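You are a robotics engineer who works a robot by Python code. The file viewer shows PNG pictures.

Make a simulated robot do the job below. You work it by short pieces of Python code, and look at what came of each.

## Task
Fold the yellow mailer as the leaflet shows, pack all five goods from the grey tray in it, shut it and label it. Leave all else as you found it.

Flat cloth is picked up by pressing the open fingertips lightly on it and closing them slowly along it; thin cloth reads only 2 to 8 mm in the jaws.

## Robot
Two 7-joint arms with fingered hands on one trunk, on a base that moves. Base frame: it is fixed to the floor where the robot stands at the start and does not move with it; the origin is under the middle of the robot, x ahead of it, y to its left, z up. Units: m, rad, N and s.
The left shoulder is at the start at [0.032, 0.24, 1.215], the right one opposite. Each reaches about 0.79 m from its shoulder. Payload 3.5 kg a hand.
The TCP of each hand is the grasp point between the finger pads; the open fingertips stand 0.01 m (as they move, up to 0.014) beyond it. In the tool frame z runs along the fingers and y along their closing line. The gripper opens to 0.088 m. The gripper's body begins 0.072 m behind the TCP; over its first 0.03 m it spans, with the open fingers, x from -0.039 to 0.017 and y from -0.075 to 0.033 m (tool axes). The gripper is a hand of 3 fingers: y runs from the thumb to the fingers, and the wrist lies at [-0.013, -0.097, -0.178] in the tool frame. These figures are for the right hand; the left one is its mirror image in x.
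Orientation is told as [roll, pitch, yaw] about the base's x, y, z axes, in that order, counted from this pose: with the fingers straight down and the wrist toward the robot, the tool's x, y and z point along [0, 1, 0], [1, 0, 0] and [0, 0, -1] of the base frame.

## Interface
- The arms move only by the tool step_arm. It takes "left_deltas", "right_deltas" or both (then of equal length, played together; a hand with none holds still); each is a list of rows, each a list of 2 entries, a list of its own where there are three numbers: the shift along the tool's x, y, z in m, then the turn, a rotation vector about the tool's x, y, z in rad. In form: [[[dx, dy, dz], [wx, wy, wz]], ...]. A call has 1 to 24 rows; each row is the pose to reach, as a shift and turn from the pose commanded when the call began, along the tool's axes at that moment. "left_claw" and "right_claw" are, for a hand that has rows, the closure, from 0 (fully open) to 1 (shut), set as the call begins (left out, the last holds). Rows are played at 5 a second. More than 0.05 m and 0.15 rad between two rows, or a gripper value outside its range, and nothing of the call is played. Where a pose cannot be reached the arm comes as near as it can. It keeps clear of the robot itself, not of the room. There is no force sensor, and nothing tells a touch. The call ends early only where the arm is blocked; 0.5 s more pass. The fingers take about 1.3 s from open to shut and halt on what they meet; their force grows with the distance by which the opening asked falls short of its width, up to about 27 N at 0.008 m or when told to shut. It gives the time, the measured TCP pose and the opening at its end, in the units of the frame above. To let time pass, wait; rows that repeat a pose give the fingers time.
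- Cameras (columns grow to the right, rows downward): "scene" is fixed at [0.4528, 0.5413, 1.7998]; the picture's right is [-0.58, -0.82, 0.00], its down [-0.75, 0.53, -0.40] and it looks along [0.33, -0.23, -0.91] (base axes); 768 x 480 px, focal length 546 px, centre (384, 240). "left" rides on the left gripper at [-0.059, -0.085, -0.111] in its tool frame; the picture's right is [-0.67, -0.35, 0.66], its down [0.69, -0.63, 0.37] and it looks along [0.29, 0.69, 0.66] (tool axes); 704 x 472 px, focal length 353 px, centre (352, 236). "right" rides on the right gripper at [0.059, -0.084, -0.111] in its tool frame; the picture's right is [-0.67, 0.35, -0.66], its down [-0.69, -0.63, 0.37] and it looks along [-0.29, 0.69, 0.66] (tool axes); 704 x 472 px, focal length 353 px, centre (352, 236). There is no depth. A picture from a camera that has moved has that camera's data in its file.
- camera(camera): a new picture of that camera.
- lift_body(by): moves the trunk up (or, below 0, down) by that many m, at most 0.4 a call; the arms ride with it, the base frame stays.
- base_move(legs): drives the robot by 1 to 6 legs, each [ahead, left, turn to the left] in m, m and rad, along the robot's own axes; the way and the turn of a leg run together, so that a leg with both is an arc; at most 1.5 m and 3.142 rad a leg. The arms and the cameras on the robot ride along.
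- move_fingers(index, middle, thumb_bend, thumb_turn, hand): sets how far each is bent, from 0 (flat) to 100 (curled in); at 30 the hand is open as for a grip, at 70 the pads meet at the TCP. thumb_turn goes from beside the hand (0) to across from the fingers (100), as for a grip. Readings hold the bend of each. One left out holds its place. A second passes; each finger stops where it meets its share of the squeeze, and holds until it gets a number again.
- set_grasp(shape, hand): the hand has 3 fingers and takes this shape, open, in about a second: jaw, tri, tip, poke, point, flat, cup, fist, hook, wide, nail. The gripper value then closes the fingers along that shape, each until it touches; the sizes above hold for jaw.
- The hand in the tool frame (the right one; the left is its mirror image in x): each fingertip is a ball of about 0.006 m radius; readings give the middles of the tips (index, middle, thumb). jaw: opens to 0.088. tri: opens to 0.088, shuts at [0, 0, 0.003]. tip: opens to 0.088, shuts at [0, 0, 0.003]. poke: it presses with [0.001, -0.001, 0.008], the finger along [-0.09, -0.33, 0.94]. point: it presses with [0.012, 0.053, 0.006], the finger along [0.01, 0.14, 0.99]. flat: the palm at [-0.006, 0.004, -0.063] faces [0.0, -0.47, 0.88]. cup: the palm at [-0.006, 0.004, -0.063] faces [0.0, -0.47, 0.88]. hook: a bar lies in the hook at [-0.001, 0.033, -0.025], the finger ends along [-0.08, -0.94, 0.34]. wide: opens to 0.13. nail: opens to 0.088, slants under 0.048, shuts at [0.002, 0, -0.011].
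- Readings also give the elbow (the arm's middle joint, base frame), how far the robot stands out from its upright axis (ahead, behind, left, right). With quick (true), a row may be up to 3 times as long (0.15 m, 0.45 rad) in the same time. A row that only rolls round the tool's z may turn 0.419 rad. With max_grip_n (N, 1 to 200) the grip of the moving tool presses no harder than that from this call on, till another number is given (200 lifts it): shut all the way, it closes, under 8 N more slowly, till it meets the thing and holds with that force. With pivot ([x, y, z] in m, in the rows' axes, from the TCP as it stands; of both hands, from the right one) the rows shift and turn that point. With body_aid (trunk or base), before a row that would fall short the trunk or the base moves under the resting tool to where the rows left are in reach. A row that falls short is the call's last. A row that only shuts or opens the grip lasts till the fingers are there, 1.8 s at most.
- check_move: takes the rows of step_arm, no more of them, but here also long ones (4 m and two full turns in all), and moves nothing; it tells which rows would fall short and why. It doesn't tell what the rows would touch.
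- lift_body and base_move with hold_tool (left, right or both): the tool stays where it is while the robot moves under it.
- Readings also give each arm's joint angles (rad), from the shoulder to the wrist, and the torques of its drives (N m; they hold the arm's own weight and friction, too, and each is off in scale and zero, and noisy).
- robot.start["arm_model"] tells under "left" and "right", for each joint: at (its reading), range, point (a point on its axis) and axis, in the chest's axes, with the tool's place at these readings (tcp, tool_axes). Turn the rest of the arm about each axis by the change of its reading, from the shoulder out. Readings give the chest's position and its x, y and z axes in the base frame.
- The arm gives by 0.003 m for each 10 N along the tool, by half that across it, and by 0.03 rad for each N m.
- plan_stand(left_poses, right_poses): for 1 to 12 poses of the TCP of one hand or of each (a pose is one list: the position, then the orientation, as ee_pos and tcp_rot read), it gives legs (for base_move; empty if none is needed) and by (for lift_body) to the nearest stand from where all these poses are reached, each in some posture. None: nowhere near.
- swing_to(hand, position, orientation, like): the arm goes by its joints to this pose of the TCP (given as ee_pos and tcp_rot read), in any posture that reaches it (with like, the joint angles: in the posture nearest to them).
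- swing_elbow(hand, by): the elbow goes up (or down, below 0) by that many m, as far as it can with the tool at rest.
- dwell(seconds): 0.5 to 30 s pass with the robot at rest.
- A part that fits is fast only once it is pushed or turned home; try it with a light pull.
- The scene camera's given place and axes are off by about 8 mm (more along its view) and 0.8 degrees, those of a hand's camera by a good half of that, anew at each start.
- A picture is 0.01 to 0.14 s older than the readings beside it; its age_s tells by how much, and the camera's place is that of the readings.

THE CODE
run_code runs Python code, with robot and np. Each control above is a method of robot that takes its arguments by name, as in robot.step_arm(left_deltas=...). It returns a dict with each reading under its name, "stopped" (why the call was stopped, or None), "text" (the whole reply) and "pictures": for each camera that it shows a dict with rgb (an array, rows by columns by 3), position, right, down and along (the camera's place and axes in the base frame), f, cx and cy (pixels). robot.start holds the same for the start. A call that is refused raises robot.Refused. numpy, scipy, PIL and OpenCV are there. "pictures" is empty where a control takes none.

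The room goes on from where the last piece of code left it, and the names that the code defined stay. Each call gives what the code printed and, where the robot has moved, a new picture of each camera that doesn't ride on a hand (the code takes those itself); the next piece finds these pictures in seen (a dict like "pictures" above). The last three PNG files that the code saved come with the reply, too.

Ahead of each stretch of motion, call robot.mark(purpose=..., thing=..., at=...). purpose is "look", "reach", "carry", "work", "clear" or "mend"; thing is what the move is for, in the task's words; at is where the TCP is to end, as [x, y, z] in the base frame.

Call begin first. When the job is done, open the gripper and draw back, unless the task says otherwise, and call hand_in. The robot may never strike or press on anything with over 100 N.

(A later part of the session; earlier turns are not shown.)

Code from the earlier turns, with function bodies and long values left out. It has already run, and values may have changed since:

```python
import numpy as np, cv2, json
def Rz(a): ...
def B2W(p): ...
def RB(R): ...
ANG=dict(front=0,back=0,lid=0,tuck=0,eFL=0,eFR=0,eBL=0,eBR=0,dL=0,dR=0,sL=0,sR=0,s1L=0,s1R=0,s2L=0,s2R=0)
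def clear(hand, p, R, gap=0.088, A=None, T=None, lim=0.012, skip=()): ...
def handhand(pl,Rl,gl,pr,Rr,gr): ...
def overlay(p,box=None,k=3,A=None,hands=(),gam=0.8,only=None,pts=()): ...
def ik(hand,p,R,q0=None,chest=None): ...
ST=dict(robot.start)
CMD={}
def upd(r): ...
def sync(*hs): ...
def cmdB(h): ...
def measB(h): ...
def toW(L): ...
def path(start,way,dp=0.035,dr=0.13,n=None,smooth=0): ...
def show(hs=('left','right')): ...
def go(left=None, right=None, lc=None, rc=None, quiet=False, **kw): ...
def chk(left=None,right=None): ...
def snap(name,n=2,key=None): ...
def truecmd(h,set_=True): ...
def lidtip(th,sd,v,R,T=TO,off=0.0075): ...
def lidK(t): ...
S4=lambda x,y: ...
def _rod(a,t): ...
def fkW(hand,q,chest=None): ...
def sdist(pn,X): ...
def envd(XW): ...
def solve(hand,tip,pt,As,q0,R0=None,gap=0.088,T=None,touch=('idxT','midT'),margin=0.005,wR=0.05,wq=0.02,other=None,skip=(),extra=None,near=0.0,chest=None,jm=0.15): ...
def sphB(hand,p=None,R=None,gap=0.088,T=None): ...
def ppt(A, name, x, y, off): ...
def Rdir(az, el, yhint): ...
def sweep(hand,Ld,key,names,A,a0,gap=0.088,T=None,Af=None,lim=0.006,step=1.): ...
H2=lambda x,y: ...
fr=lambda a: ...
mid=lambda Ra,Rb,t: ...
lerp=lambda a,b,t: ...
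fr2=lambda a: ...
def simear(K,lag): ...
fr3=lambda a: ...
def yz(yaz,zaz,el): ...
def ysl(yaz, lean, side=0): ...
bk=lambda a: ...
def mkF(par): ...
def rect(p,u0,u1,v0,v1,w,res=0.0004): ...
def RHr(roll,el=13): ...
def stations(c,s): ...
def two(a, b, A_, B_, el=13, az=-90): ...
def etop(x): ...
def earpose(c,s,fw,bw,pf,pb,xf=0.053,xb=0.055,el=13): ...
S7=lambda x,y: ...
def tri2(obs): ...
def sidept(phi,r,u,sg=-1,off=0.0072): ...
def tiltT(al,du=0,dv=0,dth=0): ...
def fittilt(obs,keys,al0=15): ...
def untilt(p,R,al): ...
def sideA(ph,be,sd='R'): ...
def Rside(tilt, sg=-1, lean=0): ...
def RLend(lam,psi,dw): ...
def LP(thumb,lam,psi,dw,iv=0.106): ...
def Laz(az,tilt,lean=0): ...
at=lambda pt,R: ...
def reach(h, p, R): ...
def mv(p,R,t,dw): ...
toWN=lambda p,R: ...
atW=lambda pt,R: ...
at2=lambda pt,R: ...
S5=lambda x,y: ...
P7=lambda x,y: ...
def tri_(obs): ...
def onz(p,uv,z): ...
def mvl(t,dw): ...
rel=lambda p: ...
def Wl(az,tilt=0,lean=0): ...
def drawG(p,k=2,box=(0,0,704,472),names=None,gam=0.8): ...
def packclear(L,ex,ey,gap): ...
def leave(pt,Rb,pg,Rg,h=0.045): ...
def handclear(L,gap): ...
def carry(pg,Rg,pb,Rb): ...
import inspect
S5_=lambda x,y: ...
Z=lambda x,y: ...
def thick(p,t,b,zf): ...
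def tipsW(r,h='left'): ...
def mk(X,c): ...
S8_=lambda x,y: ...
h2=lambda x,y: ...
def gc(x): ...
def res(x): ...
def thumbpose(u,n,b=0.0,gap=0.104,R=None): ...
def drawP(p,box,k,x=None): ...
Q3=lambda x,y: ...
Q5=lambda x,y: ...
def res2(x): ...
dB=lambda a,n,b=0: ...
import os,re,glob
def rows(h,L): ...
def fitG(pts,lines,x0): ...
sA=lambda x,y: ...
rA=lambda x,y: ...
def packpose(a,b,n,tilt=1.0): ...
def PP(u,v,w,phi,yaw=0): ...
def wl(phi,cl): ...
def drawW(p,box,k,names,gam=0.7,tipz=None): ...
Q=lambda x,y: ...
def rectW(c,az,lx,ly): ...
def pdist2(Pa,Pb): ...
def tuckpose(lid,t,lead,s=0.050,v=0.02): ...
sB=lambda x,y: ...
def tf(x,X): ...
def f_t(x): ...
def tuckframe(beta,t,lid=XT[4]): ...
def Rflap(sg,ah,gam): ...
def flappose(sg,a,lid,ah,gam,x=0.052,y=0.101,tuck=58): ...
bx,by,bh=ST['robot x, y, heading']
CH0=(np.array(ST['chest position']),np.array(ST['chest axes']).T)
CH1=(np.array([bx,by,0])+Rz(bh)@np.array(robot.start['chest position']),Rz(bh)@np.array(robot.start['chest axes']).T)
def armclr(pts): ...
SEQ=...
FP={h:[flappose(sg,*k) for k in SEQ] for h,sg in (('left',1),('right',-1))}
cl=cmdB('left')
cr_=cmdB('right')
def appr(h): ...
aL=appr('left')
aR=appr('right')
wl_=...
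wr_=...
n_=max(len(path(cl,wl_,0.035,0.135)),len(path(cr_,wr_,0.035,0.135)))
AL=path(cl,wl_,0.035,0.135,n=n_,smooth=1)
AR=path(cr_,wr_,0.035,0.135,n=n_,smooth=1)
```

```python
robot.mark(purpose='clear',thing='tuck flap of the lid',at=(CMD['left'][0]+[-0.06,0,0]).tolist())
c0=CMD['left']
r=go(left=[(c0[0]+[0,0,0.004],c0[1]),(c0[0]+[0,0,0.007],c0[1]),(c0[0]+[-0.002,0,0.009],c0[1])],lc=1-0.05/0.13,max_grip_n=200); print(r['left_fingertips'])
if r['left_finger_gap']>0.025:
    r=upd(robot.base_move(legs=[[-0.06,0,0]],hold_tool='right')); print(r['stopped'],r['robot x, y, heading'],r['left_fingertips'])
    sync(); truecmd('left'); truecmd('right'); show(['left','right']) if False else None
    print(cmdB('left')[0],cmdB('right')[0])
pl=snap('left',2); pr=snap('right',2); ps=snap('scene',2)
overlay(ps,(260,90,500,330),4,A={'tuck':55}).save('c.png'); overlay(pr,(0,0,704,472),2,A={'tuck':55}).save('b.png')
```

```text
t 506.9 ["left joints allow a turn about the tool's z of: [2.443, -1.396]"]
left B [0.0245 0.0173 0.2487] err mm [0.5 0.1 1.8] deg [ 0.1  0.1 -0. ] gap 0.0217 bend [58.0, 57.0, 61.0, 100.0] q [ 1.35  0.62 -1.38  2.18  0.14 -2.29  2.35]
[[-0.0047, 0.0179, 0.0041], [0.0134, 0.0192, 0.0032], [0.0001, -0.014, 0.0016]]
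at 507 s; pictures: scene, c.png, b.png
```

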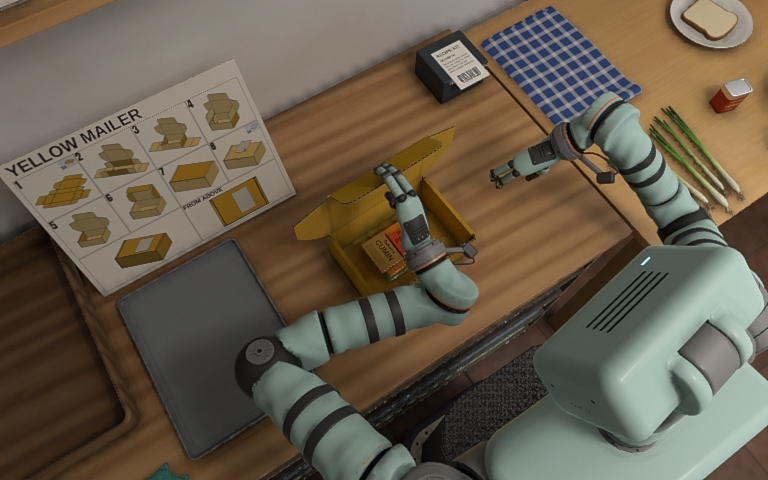

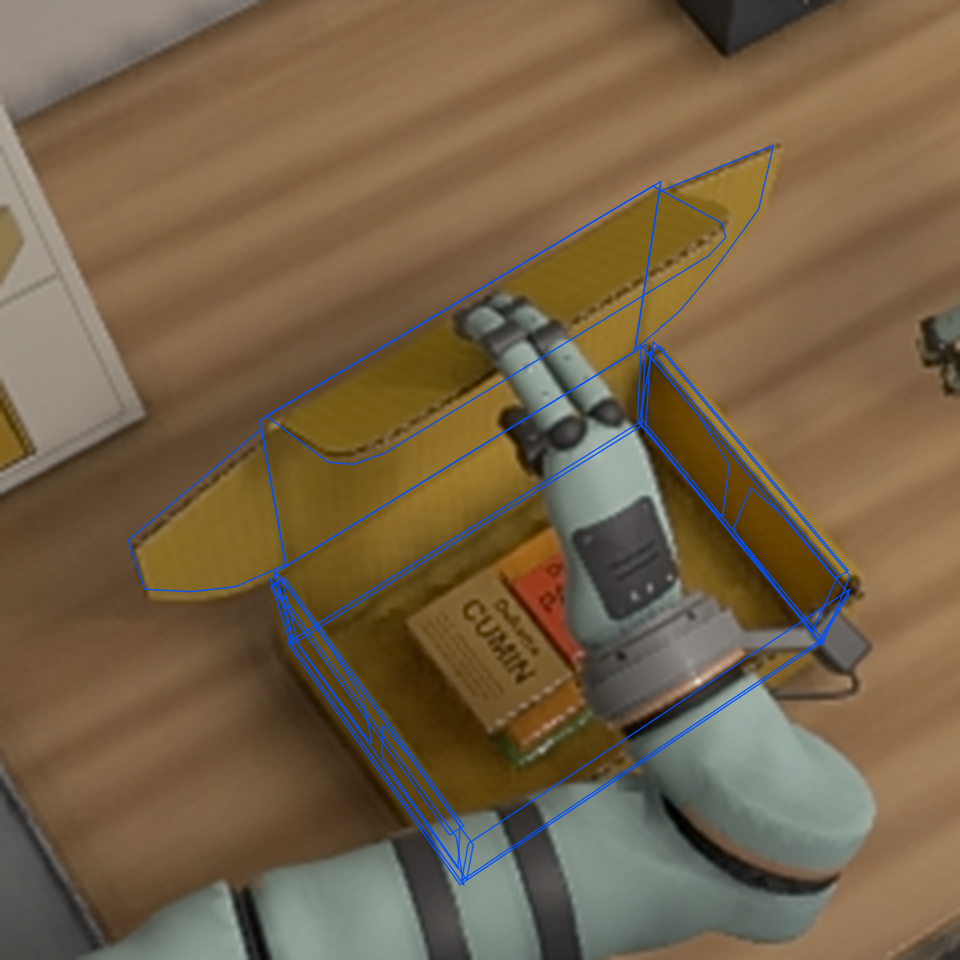

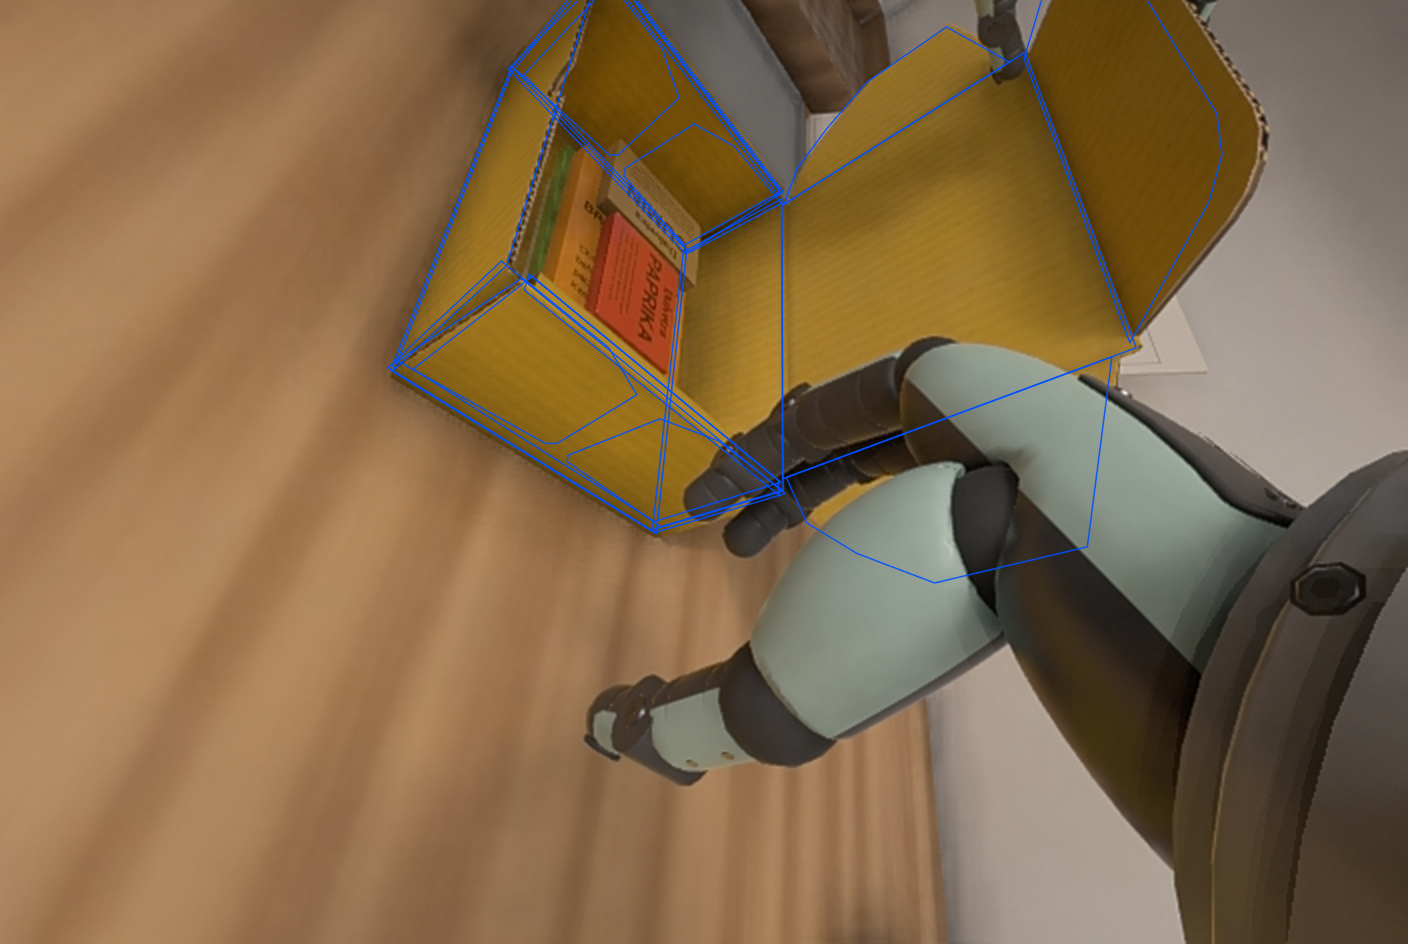

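```python
c0=CMD['left']
r=go(left=[(c0[0]+[-0.003,0,0.009],c0[1]),(c0[0]+[-0.008,0,0.016],c0[1])],quiet=True); print(r['left_fingertips'])
r=upd(robot.base_move(legs=[[-0.06,0,0]],hold_tool='right')); print(r['stopped'],r['robot x, y, heading'],r['left_fingertips'])
sync(); truecmd('left'); truecmd('right')
print(cmdB('left')[0],cmdB('right')[0])
pl=snap('left',2); pr=snap('right',2); ps=snap('scene',2)
ANG['tuck']=47
overlay(ps,(260,90,500,330),4).save('c.png'); overlay(pr,(0,0,704,472),2).save('b.png')
```

```text
[[-0.0048, 0.0313, 0.0037], [0.0091, 0.0307, 0.0027], [-0.0002, -0.0327, 0.0027]]
None [0.2286, 0.3026, -0.045] [[-0.0048, 0.0313, 0.0037], [0.0091, 0.0307, 0.0027], [-0.0002, -0.0327, 0.0027]]
left cmd fix mm [-1.8 -0.5  0.5] deg [-0.07 -0.2  -0.11]
right cmd fix mm [-1.5  0.4  0.1] deg [-0.   -0.08  0.03]
[-0.0425  0.0196  0.265 ] [-0.0477 -0.2201  0.1281]
at 510 s; pictures: scene, c.png, b.png
```

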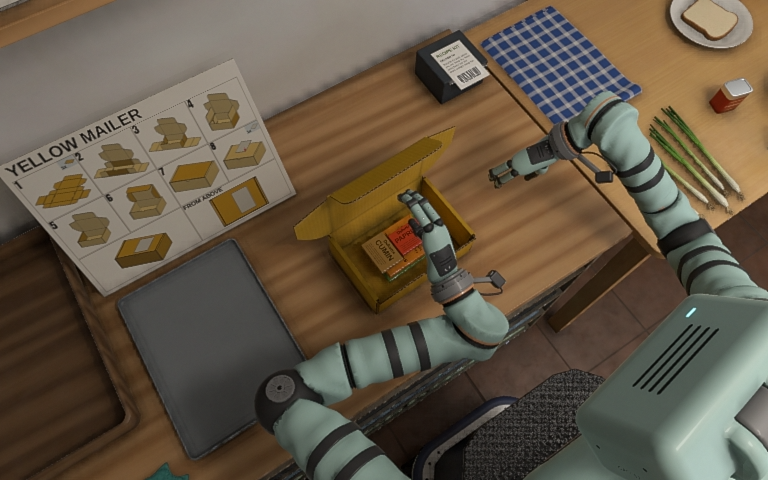

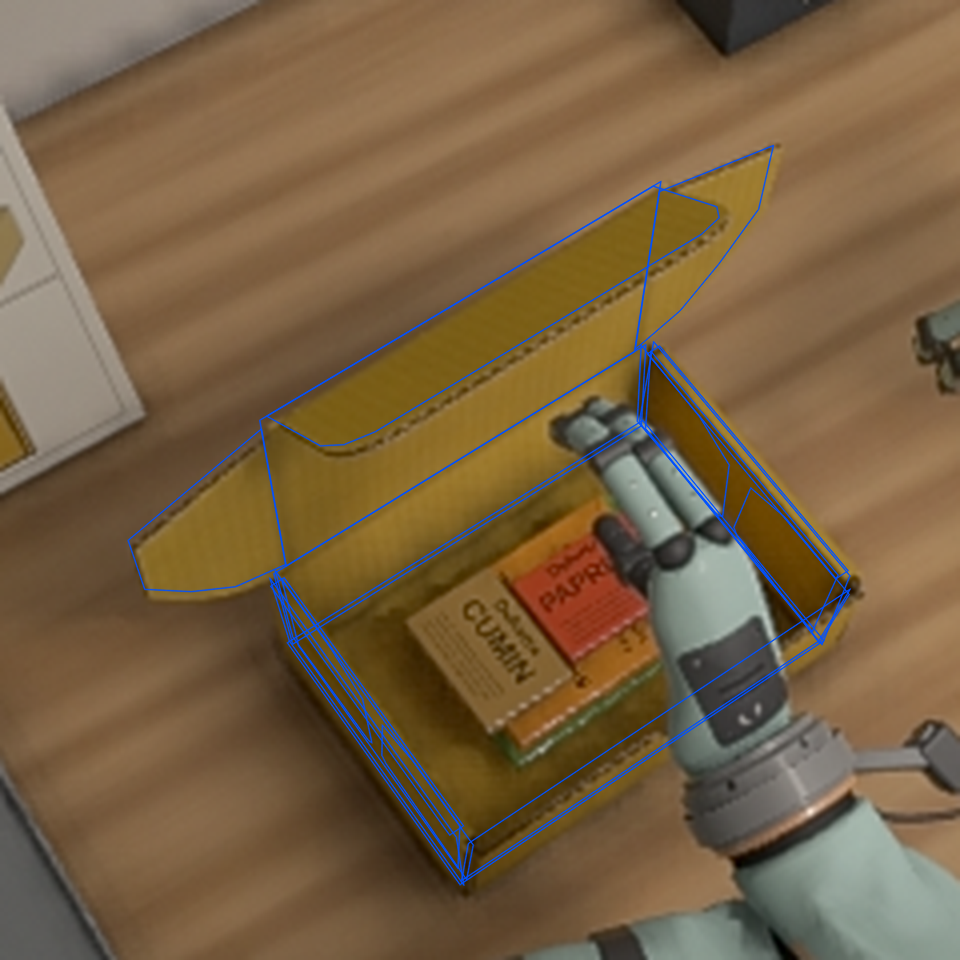

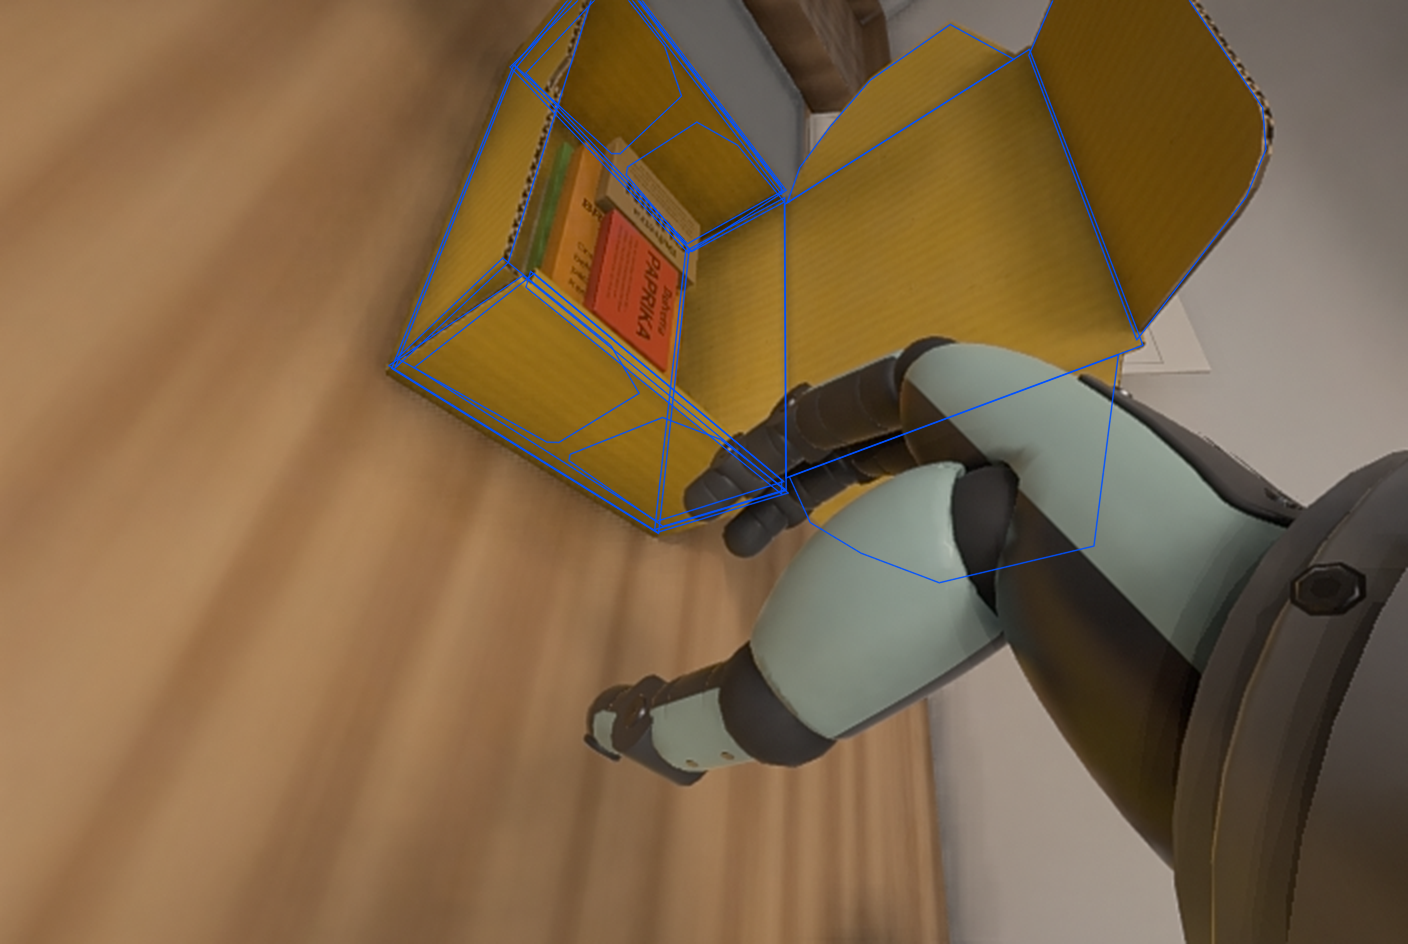

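```python
FP={h:[flappose(sg,*k,tuck=48) for k in SEQ] for h,sg in (('left',1),('right',-1))}
cl=cmdB('left'); cr_=cmdB('right'); aL=appr('left'); aR=appr('right')
wl_=[(np.array([-0.012,0.07,0.256]),mid(cl[1],aL[0][1],0.3)),(np.array([0.008,0.15,0.235]),mid(cl[1],aL[0][1],0.65)),(np.array([0.035,0.198,0.215]),mid(cl[1],aL[0][1],0.92))]+aL[:2]
wr_=[(np.array([0.0,-0.22,0.175]),mid(cr_[1],aR[0][1],0.55)),(np.array([0.04,-0.208,0.205]),mid(cr_[1],aR[0][1],0.9))]+aR[:2]
n_=max(len(path(cl,wl_,0.035,0.135)),len(path(cr_,wr_,0.035,0.135)))
AL=path(cl,wl_,0.035,0.135,n=n_,smooth=1); AR=path(cr_,wr_,0.035,0.135,n=n_,smooth=1); print(n_)
for a_,b_ in zip(AL,AR): print(a_[0].round(3),clear('left',*a_,0.05,lim=0.015,skip=('base',)),b_[0].round(3),clear('right',*b_,0.05,lim=0.015,skip=('base',)))
print(chk(left=toW(AL[1::2]+[k[0] for k in FP['left']]),right=toW(AR[1::2]+[k[0] for k in FP['right']])))
```

```text
14
[-0.035  0.033  0.263] {} [-0.041 -0.22   0.135] {}
[-0.027  0.046  0.26 ] {} [-0.035 -0.22   0.141] {}
[-0.019  0.059  0.258] {} [-0.028 -0.22   0.148] {}
[-0.012  0.073  0.255] {'tuck': ('midT', 9)} [-0.021 -0.22   0.154] {}
[-0.007  0.09   0.251] {'tuck': ('idxT', 5)} [-0.015 -0.22   0.16 ] {}
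[-0.003  0.108  0.246] {'tuck': ('idxT', 13)} [-0.008 -0.22   0.167] {}
[0.002 0.126 0.241] {} [-0.001 -0.22   0.173] {}
[0.007 0.143 0.237] {} [ 0.007 -0.218  0.18 ] {}
[0.013 0.158 0.231] {} [ 0.015 -0.215  0.186] {}
[0.021 0.172 0.226] {} [ 0.024 -0.213  0.193] {}
[0.029 0.185 0.22 ] {} [ 0.033 -0.21   0.199] {}
[0.043 0.193 0.214] {} [ 0.045 -0.204  0.205] {}
[0.061 0.187 0.206] {} [ 0.06  -0.191  0.203] {}
[0.072 0.17  0.191] {} [ 0.072 -0.17   0.191] {}
every row is in reach
left fingertips at the last pose, as now bent (base frame): [[0.766, 0.392, 0.915], [0.761, 0.395, 0.902], [0.735, 0.337, 0.911]]
right fingertips at the last pose, as now bent (base frame): [[0.762, 0.156, 0.916], [0.758, 0.153, 0.902], [0.734, 0.21, 0.911]]
at 510 s; pictures: scene
```

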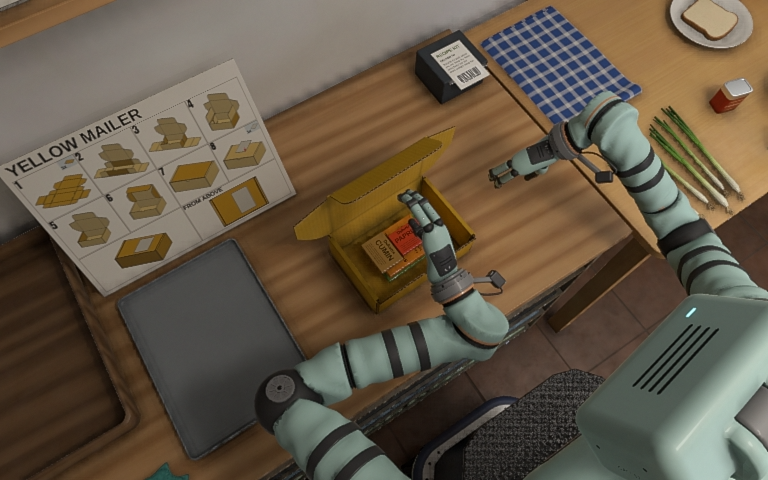

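```python
wl_[0]=(np.array([-0.021,0.07,0.256]),wl_[0][1]); wl_[1]=(np.array([0.002,0.15,0.235]),wl_[1][1])
AL=path(cl,wl_,0.035,0.135,n=n_,smooth=1)
robot.mark(purpose='reach',thing='dust flaps of the lid',at=B2W(FP['left'][0][0][0]).tolist())
r=go(left=toW(AL),right=toW(AR)); print(ST['left_elbow'],ST['right_elbow'])
pl=snap('left',2); pr=snap('right',2); ps=snap('scene',2)
overlay(pl,(0,0,704,472),2).save('a.png'); overlay(pr,(0,0,704,472),2).save('b.png')
```

```text
t 514.1 ["left joints allow a turn about the tool's z of: [6.283, -1.745]", "right joints allow a turn about the tool's z of: [1.222, -2.269]"]
left B [0.0714 0.1706 0.1913] err mm [-0.6  0.2  0.1] deg [-0.2 -0.1 -0.1] gap 0.0519 bend [47.0, 47.0, 46.0, 100.0] q [ 1.2   1.27 -0.96  1.88  1.16 -0.75  1.96]
right B [ 0.0739 -0.1687  0.1914] err mm [2.  1.6 0.2] deg [-0.3 -0.2  0. ] gap 0.0495 bend [48.0, 48.0, 47.0, 100.0] q [ 0.83  0.5   0.03  1.74  1.25 -1.57  1.43]
[0.5161, 0.7679, 1.1016] [0.4938, -0.0586, 0.9196]
at 514 s; pictures: scene, a.png, b.png
```

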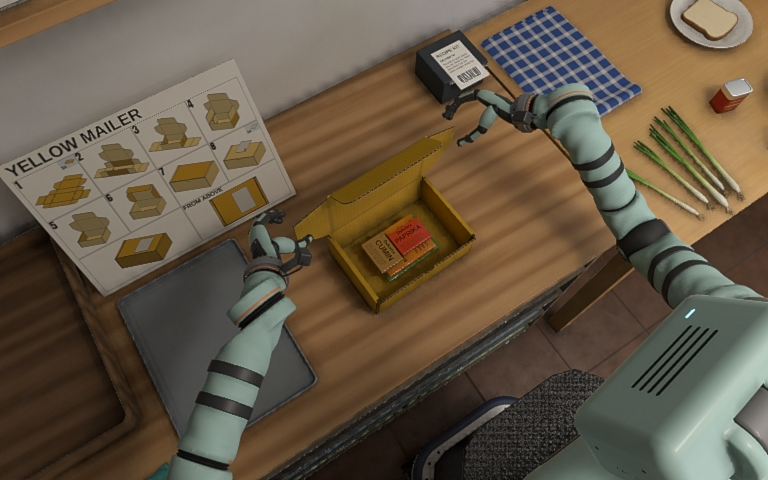

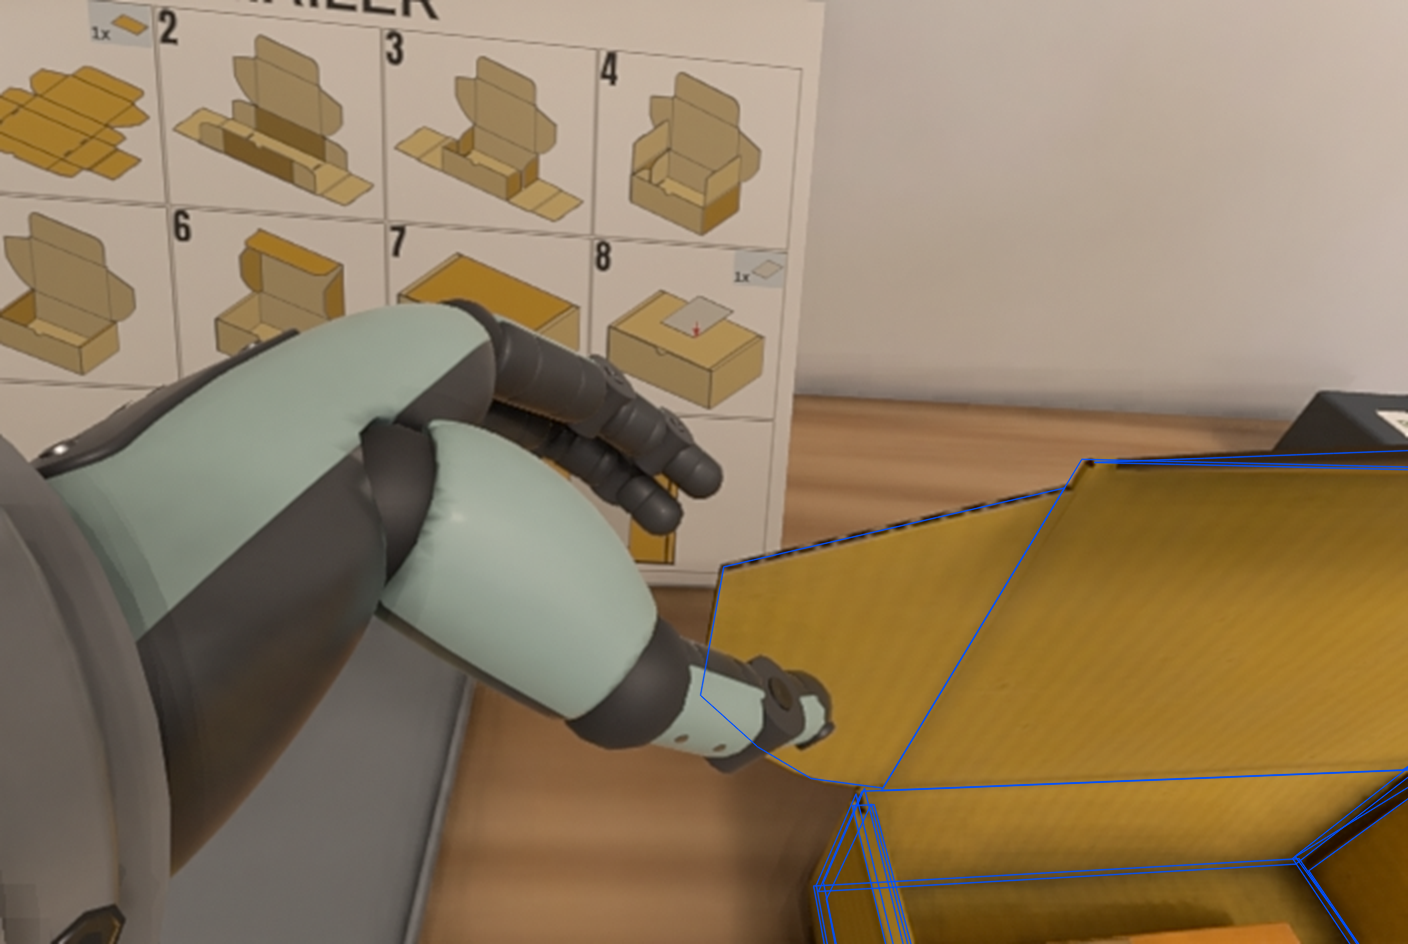

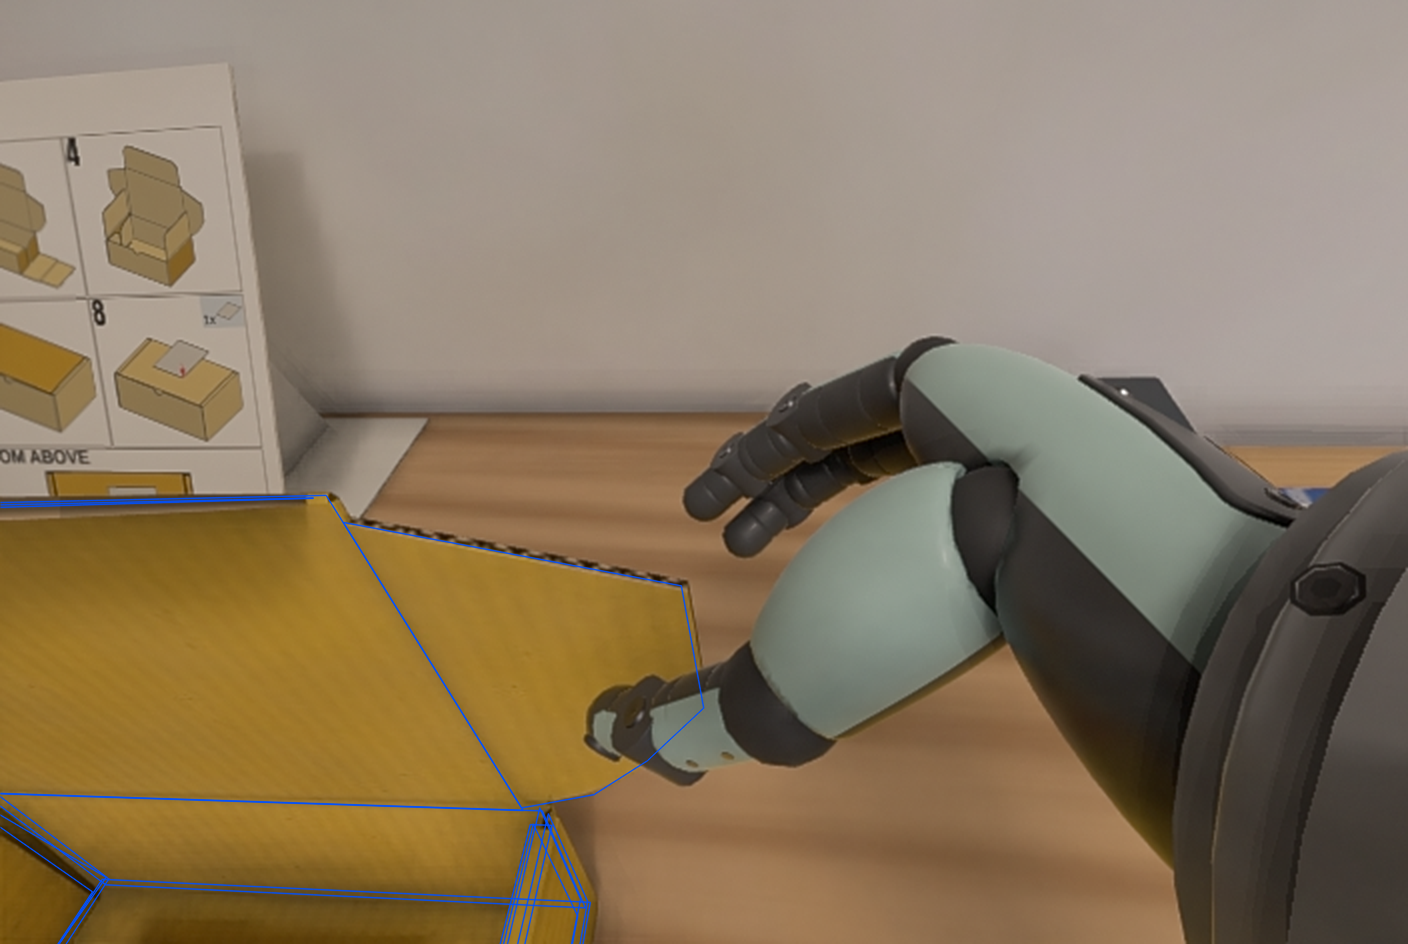

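```python
PL0=FP['left'][0][0]; PR0=FP['right'][0][0]
cl=cmdB('left'); cr_=cmdB('right')
r=go(left=toW([((cl[0]*0.4+PL0[0]*0.6),PL0[1]),PL0]),right=toW([((cr_[0]*0.4+PR0[0]*0.6),PR0[1]),PR0]),lc=1-0.028/0.13,rc=1-0.028/0.088,quiet=True)
r=go(left=toW([PL0]),right=toW([PR0]),lc=1.0,rc=1.0,max_grip_n=12); print(r['left_fingertips'],r['right_fingertips'])
pl=snap('left',1); pr=snap('right',1)
overlay(pl,(200,150,704,472),2).save('a.png'); overlay(pr,(0,150,504,472),2).save('b.png')
```

```text
t 517.4 ["left joints allow a turn about the tool's z of: [2.967, -1.745]", "right joints allow a turn about the tool's z of: [1.222, -2.269]"]
left B [0.076  0.1563 0.1772] err mm [-0.1  0.6 -1.2] deg [-0.  -0.1 -0.2] gap 0.0 bend [70.0, 68.0, 70.0, 100.0] q [ 1.2   1.22 -0.98  1.85  1.09 -0.75  2.  ]
right B [ 0.0768 -0.1554  0.1785] err mm [0.6 0.3 0.1] deg [-0.3 -0.2  0. ] gap 0.0001 bend [66.0, 67.0, 70.0, 100.0] q [ 0.82  0.47  0.    1.74  1.2  -1.54  1.42]
[[-0.0041, 0.0055, 0.0035], [0.009, 0.0088, 0.0035], [-0.0007, -0.005, 0.0029]] [[0.0049, 0.0051, 0.0032], [-0.0101, 0.0092, 0.0043], [0.0001, -0.0078, 0.0024]]
at 518 s; pictures: scene, a.png, b.png
```

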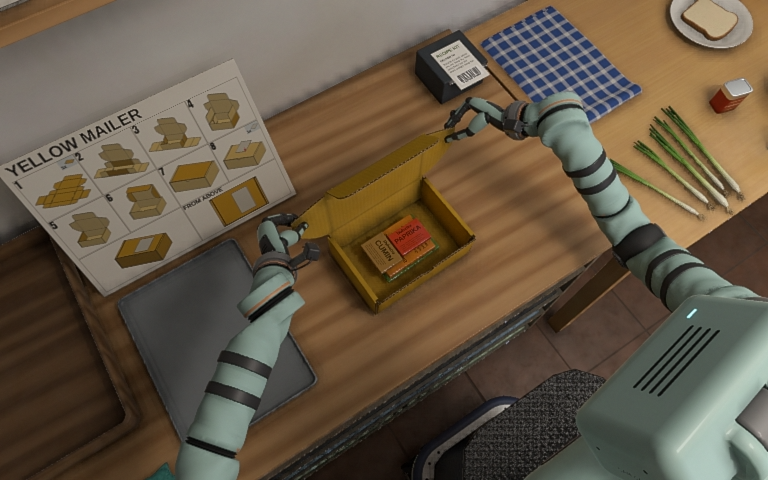

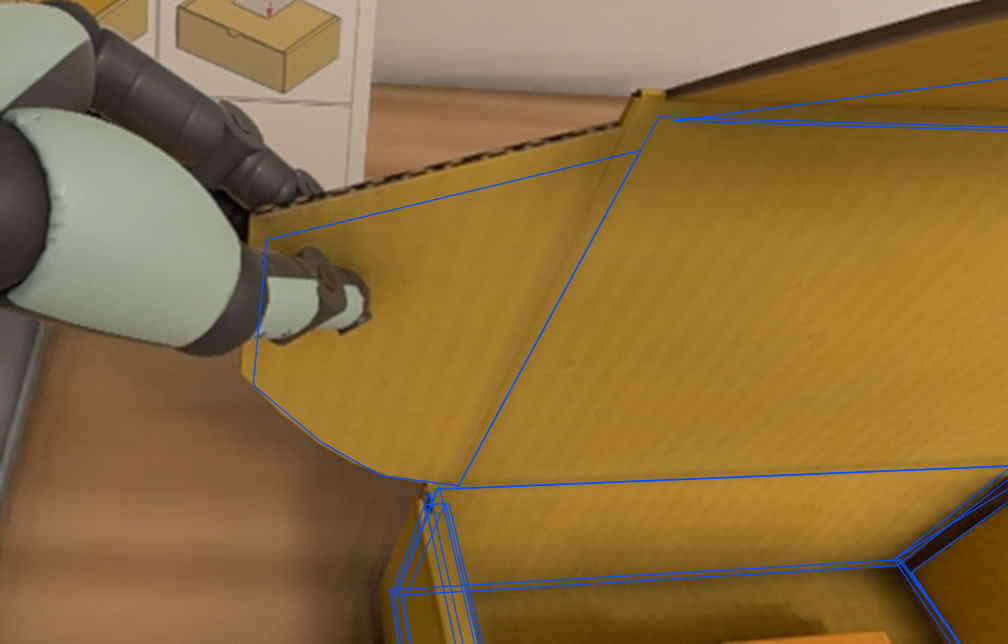

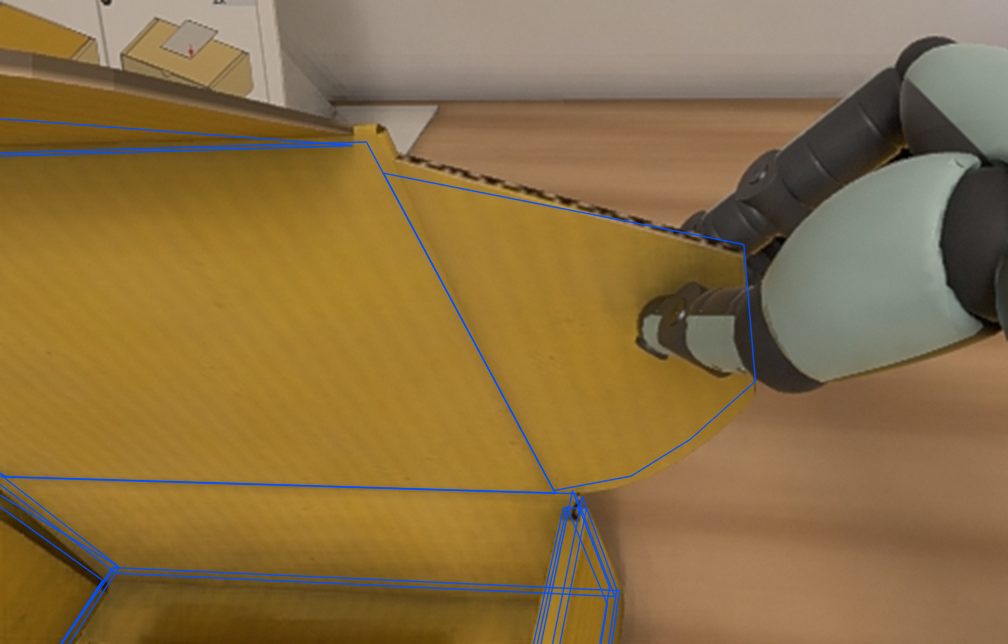

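```python
robot.mark(purpose='work',thing='dust flaps of the lid',at=B2W(FP['left'][9][0][0]).tolist())
r=go(left=toW([k[0] for k in FP['left'][1:6]]),right=toW([k[0] for k in FP['right'][1:6]]))
ps=snap('scene',1); pl=snap('left',1); pr=snap('right',1)
A=FP['left'][5][1]
overlay(pl,(100,100,704,472),2,A=A).save('a.png'); overlay(pr,(0,100,604,472),2,A=A).save('b.png'); overlay(ps,(260,90,500,330),4,A=A).save('c.png')
print(r['left_fingertips'],r['right_fingertips'])
```

```text
t 519.1 ["left joints allow a turn about the tool's z of: [6.109, -0.873]", "right joints allow a turn about the tool's z of: [0.698, -6.109]"]
left B [0.0339 0.1377 0.1774] err mm [-0.9  4.6 -0.4] deg [-0.1 -0.3  0.2] gap 0.0 bend [70.0, 70.0, 70.0, 100.0] q [ 1.13  0.97 -0.86  2.15  0.94 -1.81  2.97]
right B [ 0.0367 -0.1341  0.179 ] err mm [ 1.9 -1.1  1.2] deg [-0.1  0.  -0.2] gap 0.0001 bend [69.0, 70.0, 70.0, 100.0] q [ 0.74  0.24 -0.14  2.08  0.62 -1.94  2.09]
[[-0.0058, 0.0062, 0.0032], [0.0103, 0.0059, 0.0029], [-0.0004, -0.0037, 0.0028]] [[0.0057, 0.0057, 0.004], [-0.0101, 0.0059, 0.0032], [0.0003, -0.0052, 0.0033]]
at 519 s; pictures: scene, a.png, b.png, c.png
```

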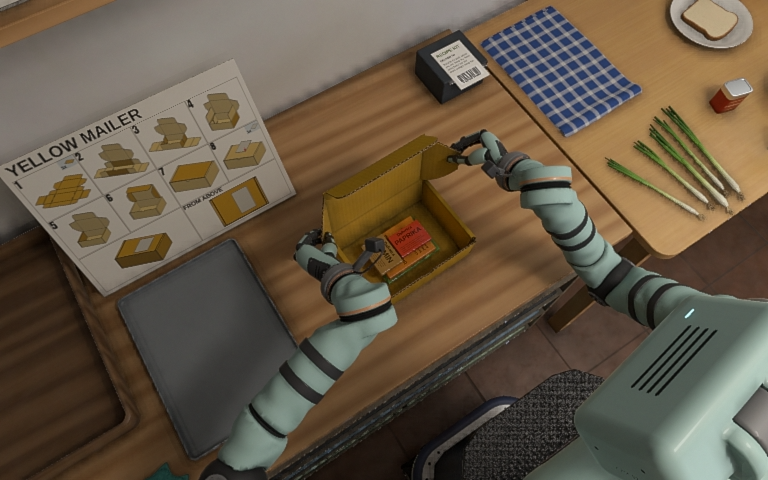

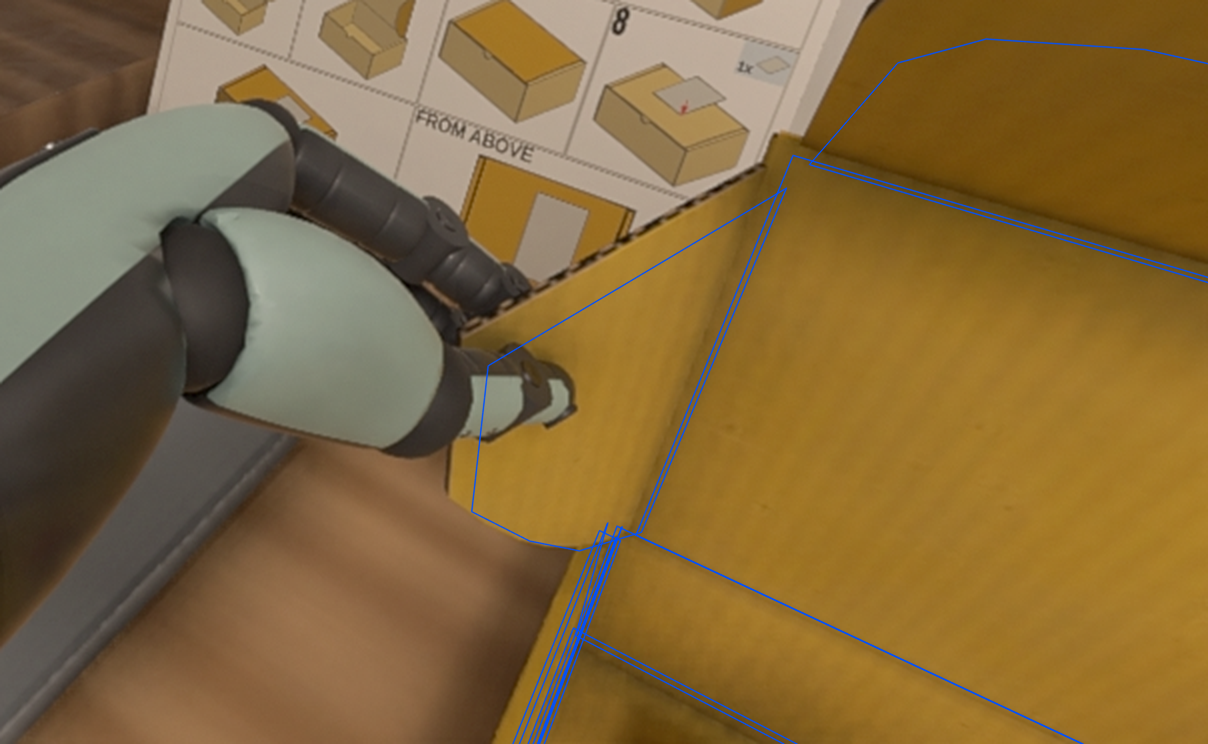

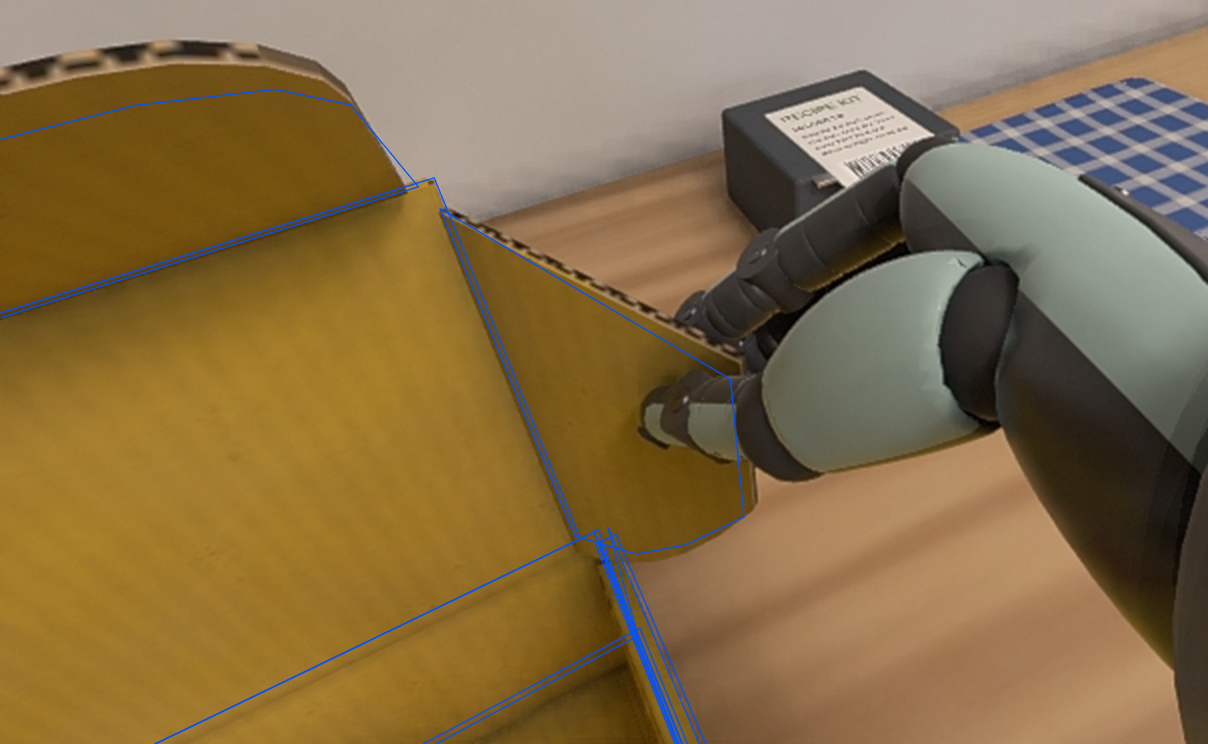

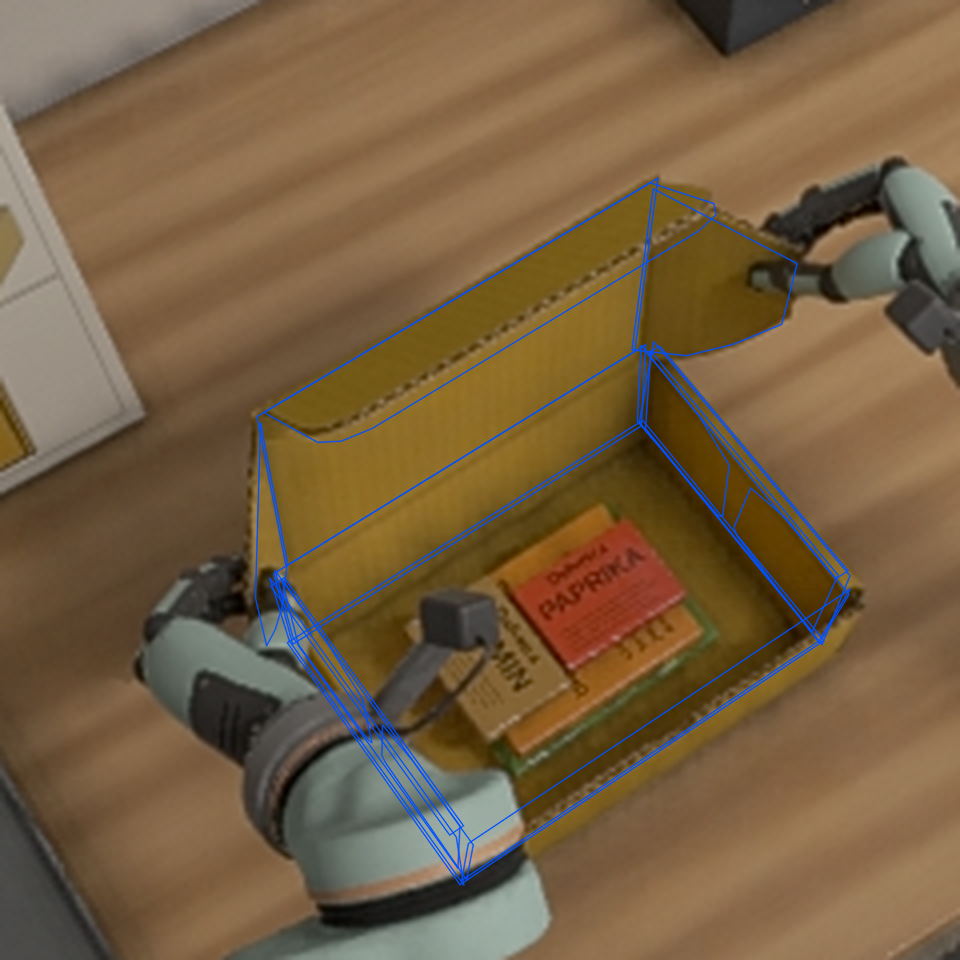

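```python
print(ST['left_elbow'])
r=upd(robot.swing_elbow(hand='left',by=-0.16)); print(r['stopped'],ST['left_elbow'],ST['left_joint angles']); show(['left','right']) if False else None
truecmd('left'); print(cmdB('left')[0],measB('left')[0])
t_=chk(left=toW([k[0] for k in FP['left'][6:]]),right=toW([k[0] for k in FP['right'][6:]])); print(t_[:200])
if t_.startswith('every row'):
    r=go(left=toW([k[0] for k in FP['left'][6:10]]),right=toW([k[0] for k in FP['right'][6:10]]),max_grip_n=7)
ps=snap('scene',1); pl=snap('left',1); pr=snap('right',1)
A=FP['left'][9][1]
overlay(pl,(100,0,704,472),2,A=A).save('a.png'); overlay(pr,(0,0,604,472),2,A=A).save('b.png'); overlay(ps,(260,90,500,330),4,A=A).save('c.png')
print(r['left_fingertips'],r['right_fingertips'],ST['left_elbow'],ST['right_elbow'])
```

```text
[0.5534, 0.7124, 1.0369]
None [0.5034, 0.5835, 0.8782] [0.744, 0.319, -0.237, 2.122, 0.641, -2.012, 2.295]
left cmd fix mm [-0.3 -0.9  0.2] deg [-0.04 -0.02 -0.01]
[0.0345 0.1322 0.178 ] [0.0343 0.1348 0.1774]
every row is in reach
left fingertips at the last pose, as now bent (base frame): [[0.754, 0.371, 0.916], [0.75, 0.372, 0.902], [0.748, 0.363, 0.911]]
right fingertips at the last pose, as now bent (b
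t 521.7 ["left joints allow a turn about the tool's z of: [6.283, -0.349]", "right joints allow a turn about the tool's z of: [0.349, -6.283]"]
left B [0.025  0.0984 0.1772] err mm [0.6 3.8 0. ] deg [0.3 0.1 1. ] gap 0.0 bend [65.0, 69.0, 70.0, 100.0] q [ 0.8   0.06 -0.37  2.02  0.3  -2.27  2.58]
right B [ 0.0246 -0.0967  0.1786] err mm [ 0.1 -2.1  1.4] deg [-0.3 -0.1 -0.7] gap 0.0001 bend [64.0, 70.0, 70.0, 100.0] q [ 0.8   0.09 -0.35  2.03  0.34 -2.2   2.5 ]
[[-0.005, 0.0106, 0.0041], [0.009, 0.0059, 0.0024], [-0.0026, -0.0042, 0.0031]] [[0.0061, 0.0094, 0.0044], [-0.0092, 0.0065, 0.0036], [0.003, -0.005, 0.0036]] [0.5022, 0.5007, 0.8727] [0.4849, 0.0657, 0.8744]
at 522 s; pictures: scene, a.png, b.png, c.png
```

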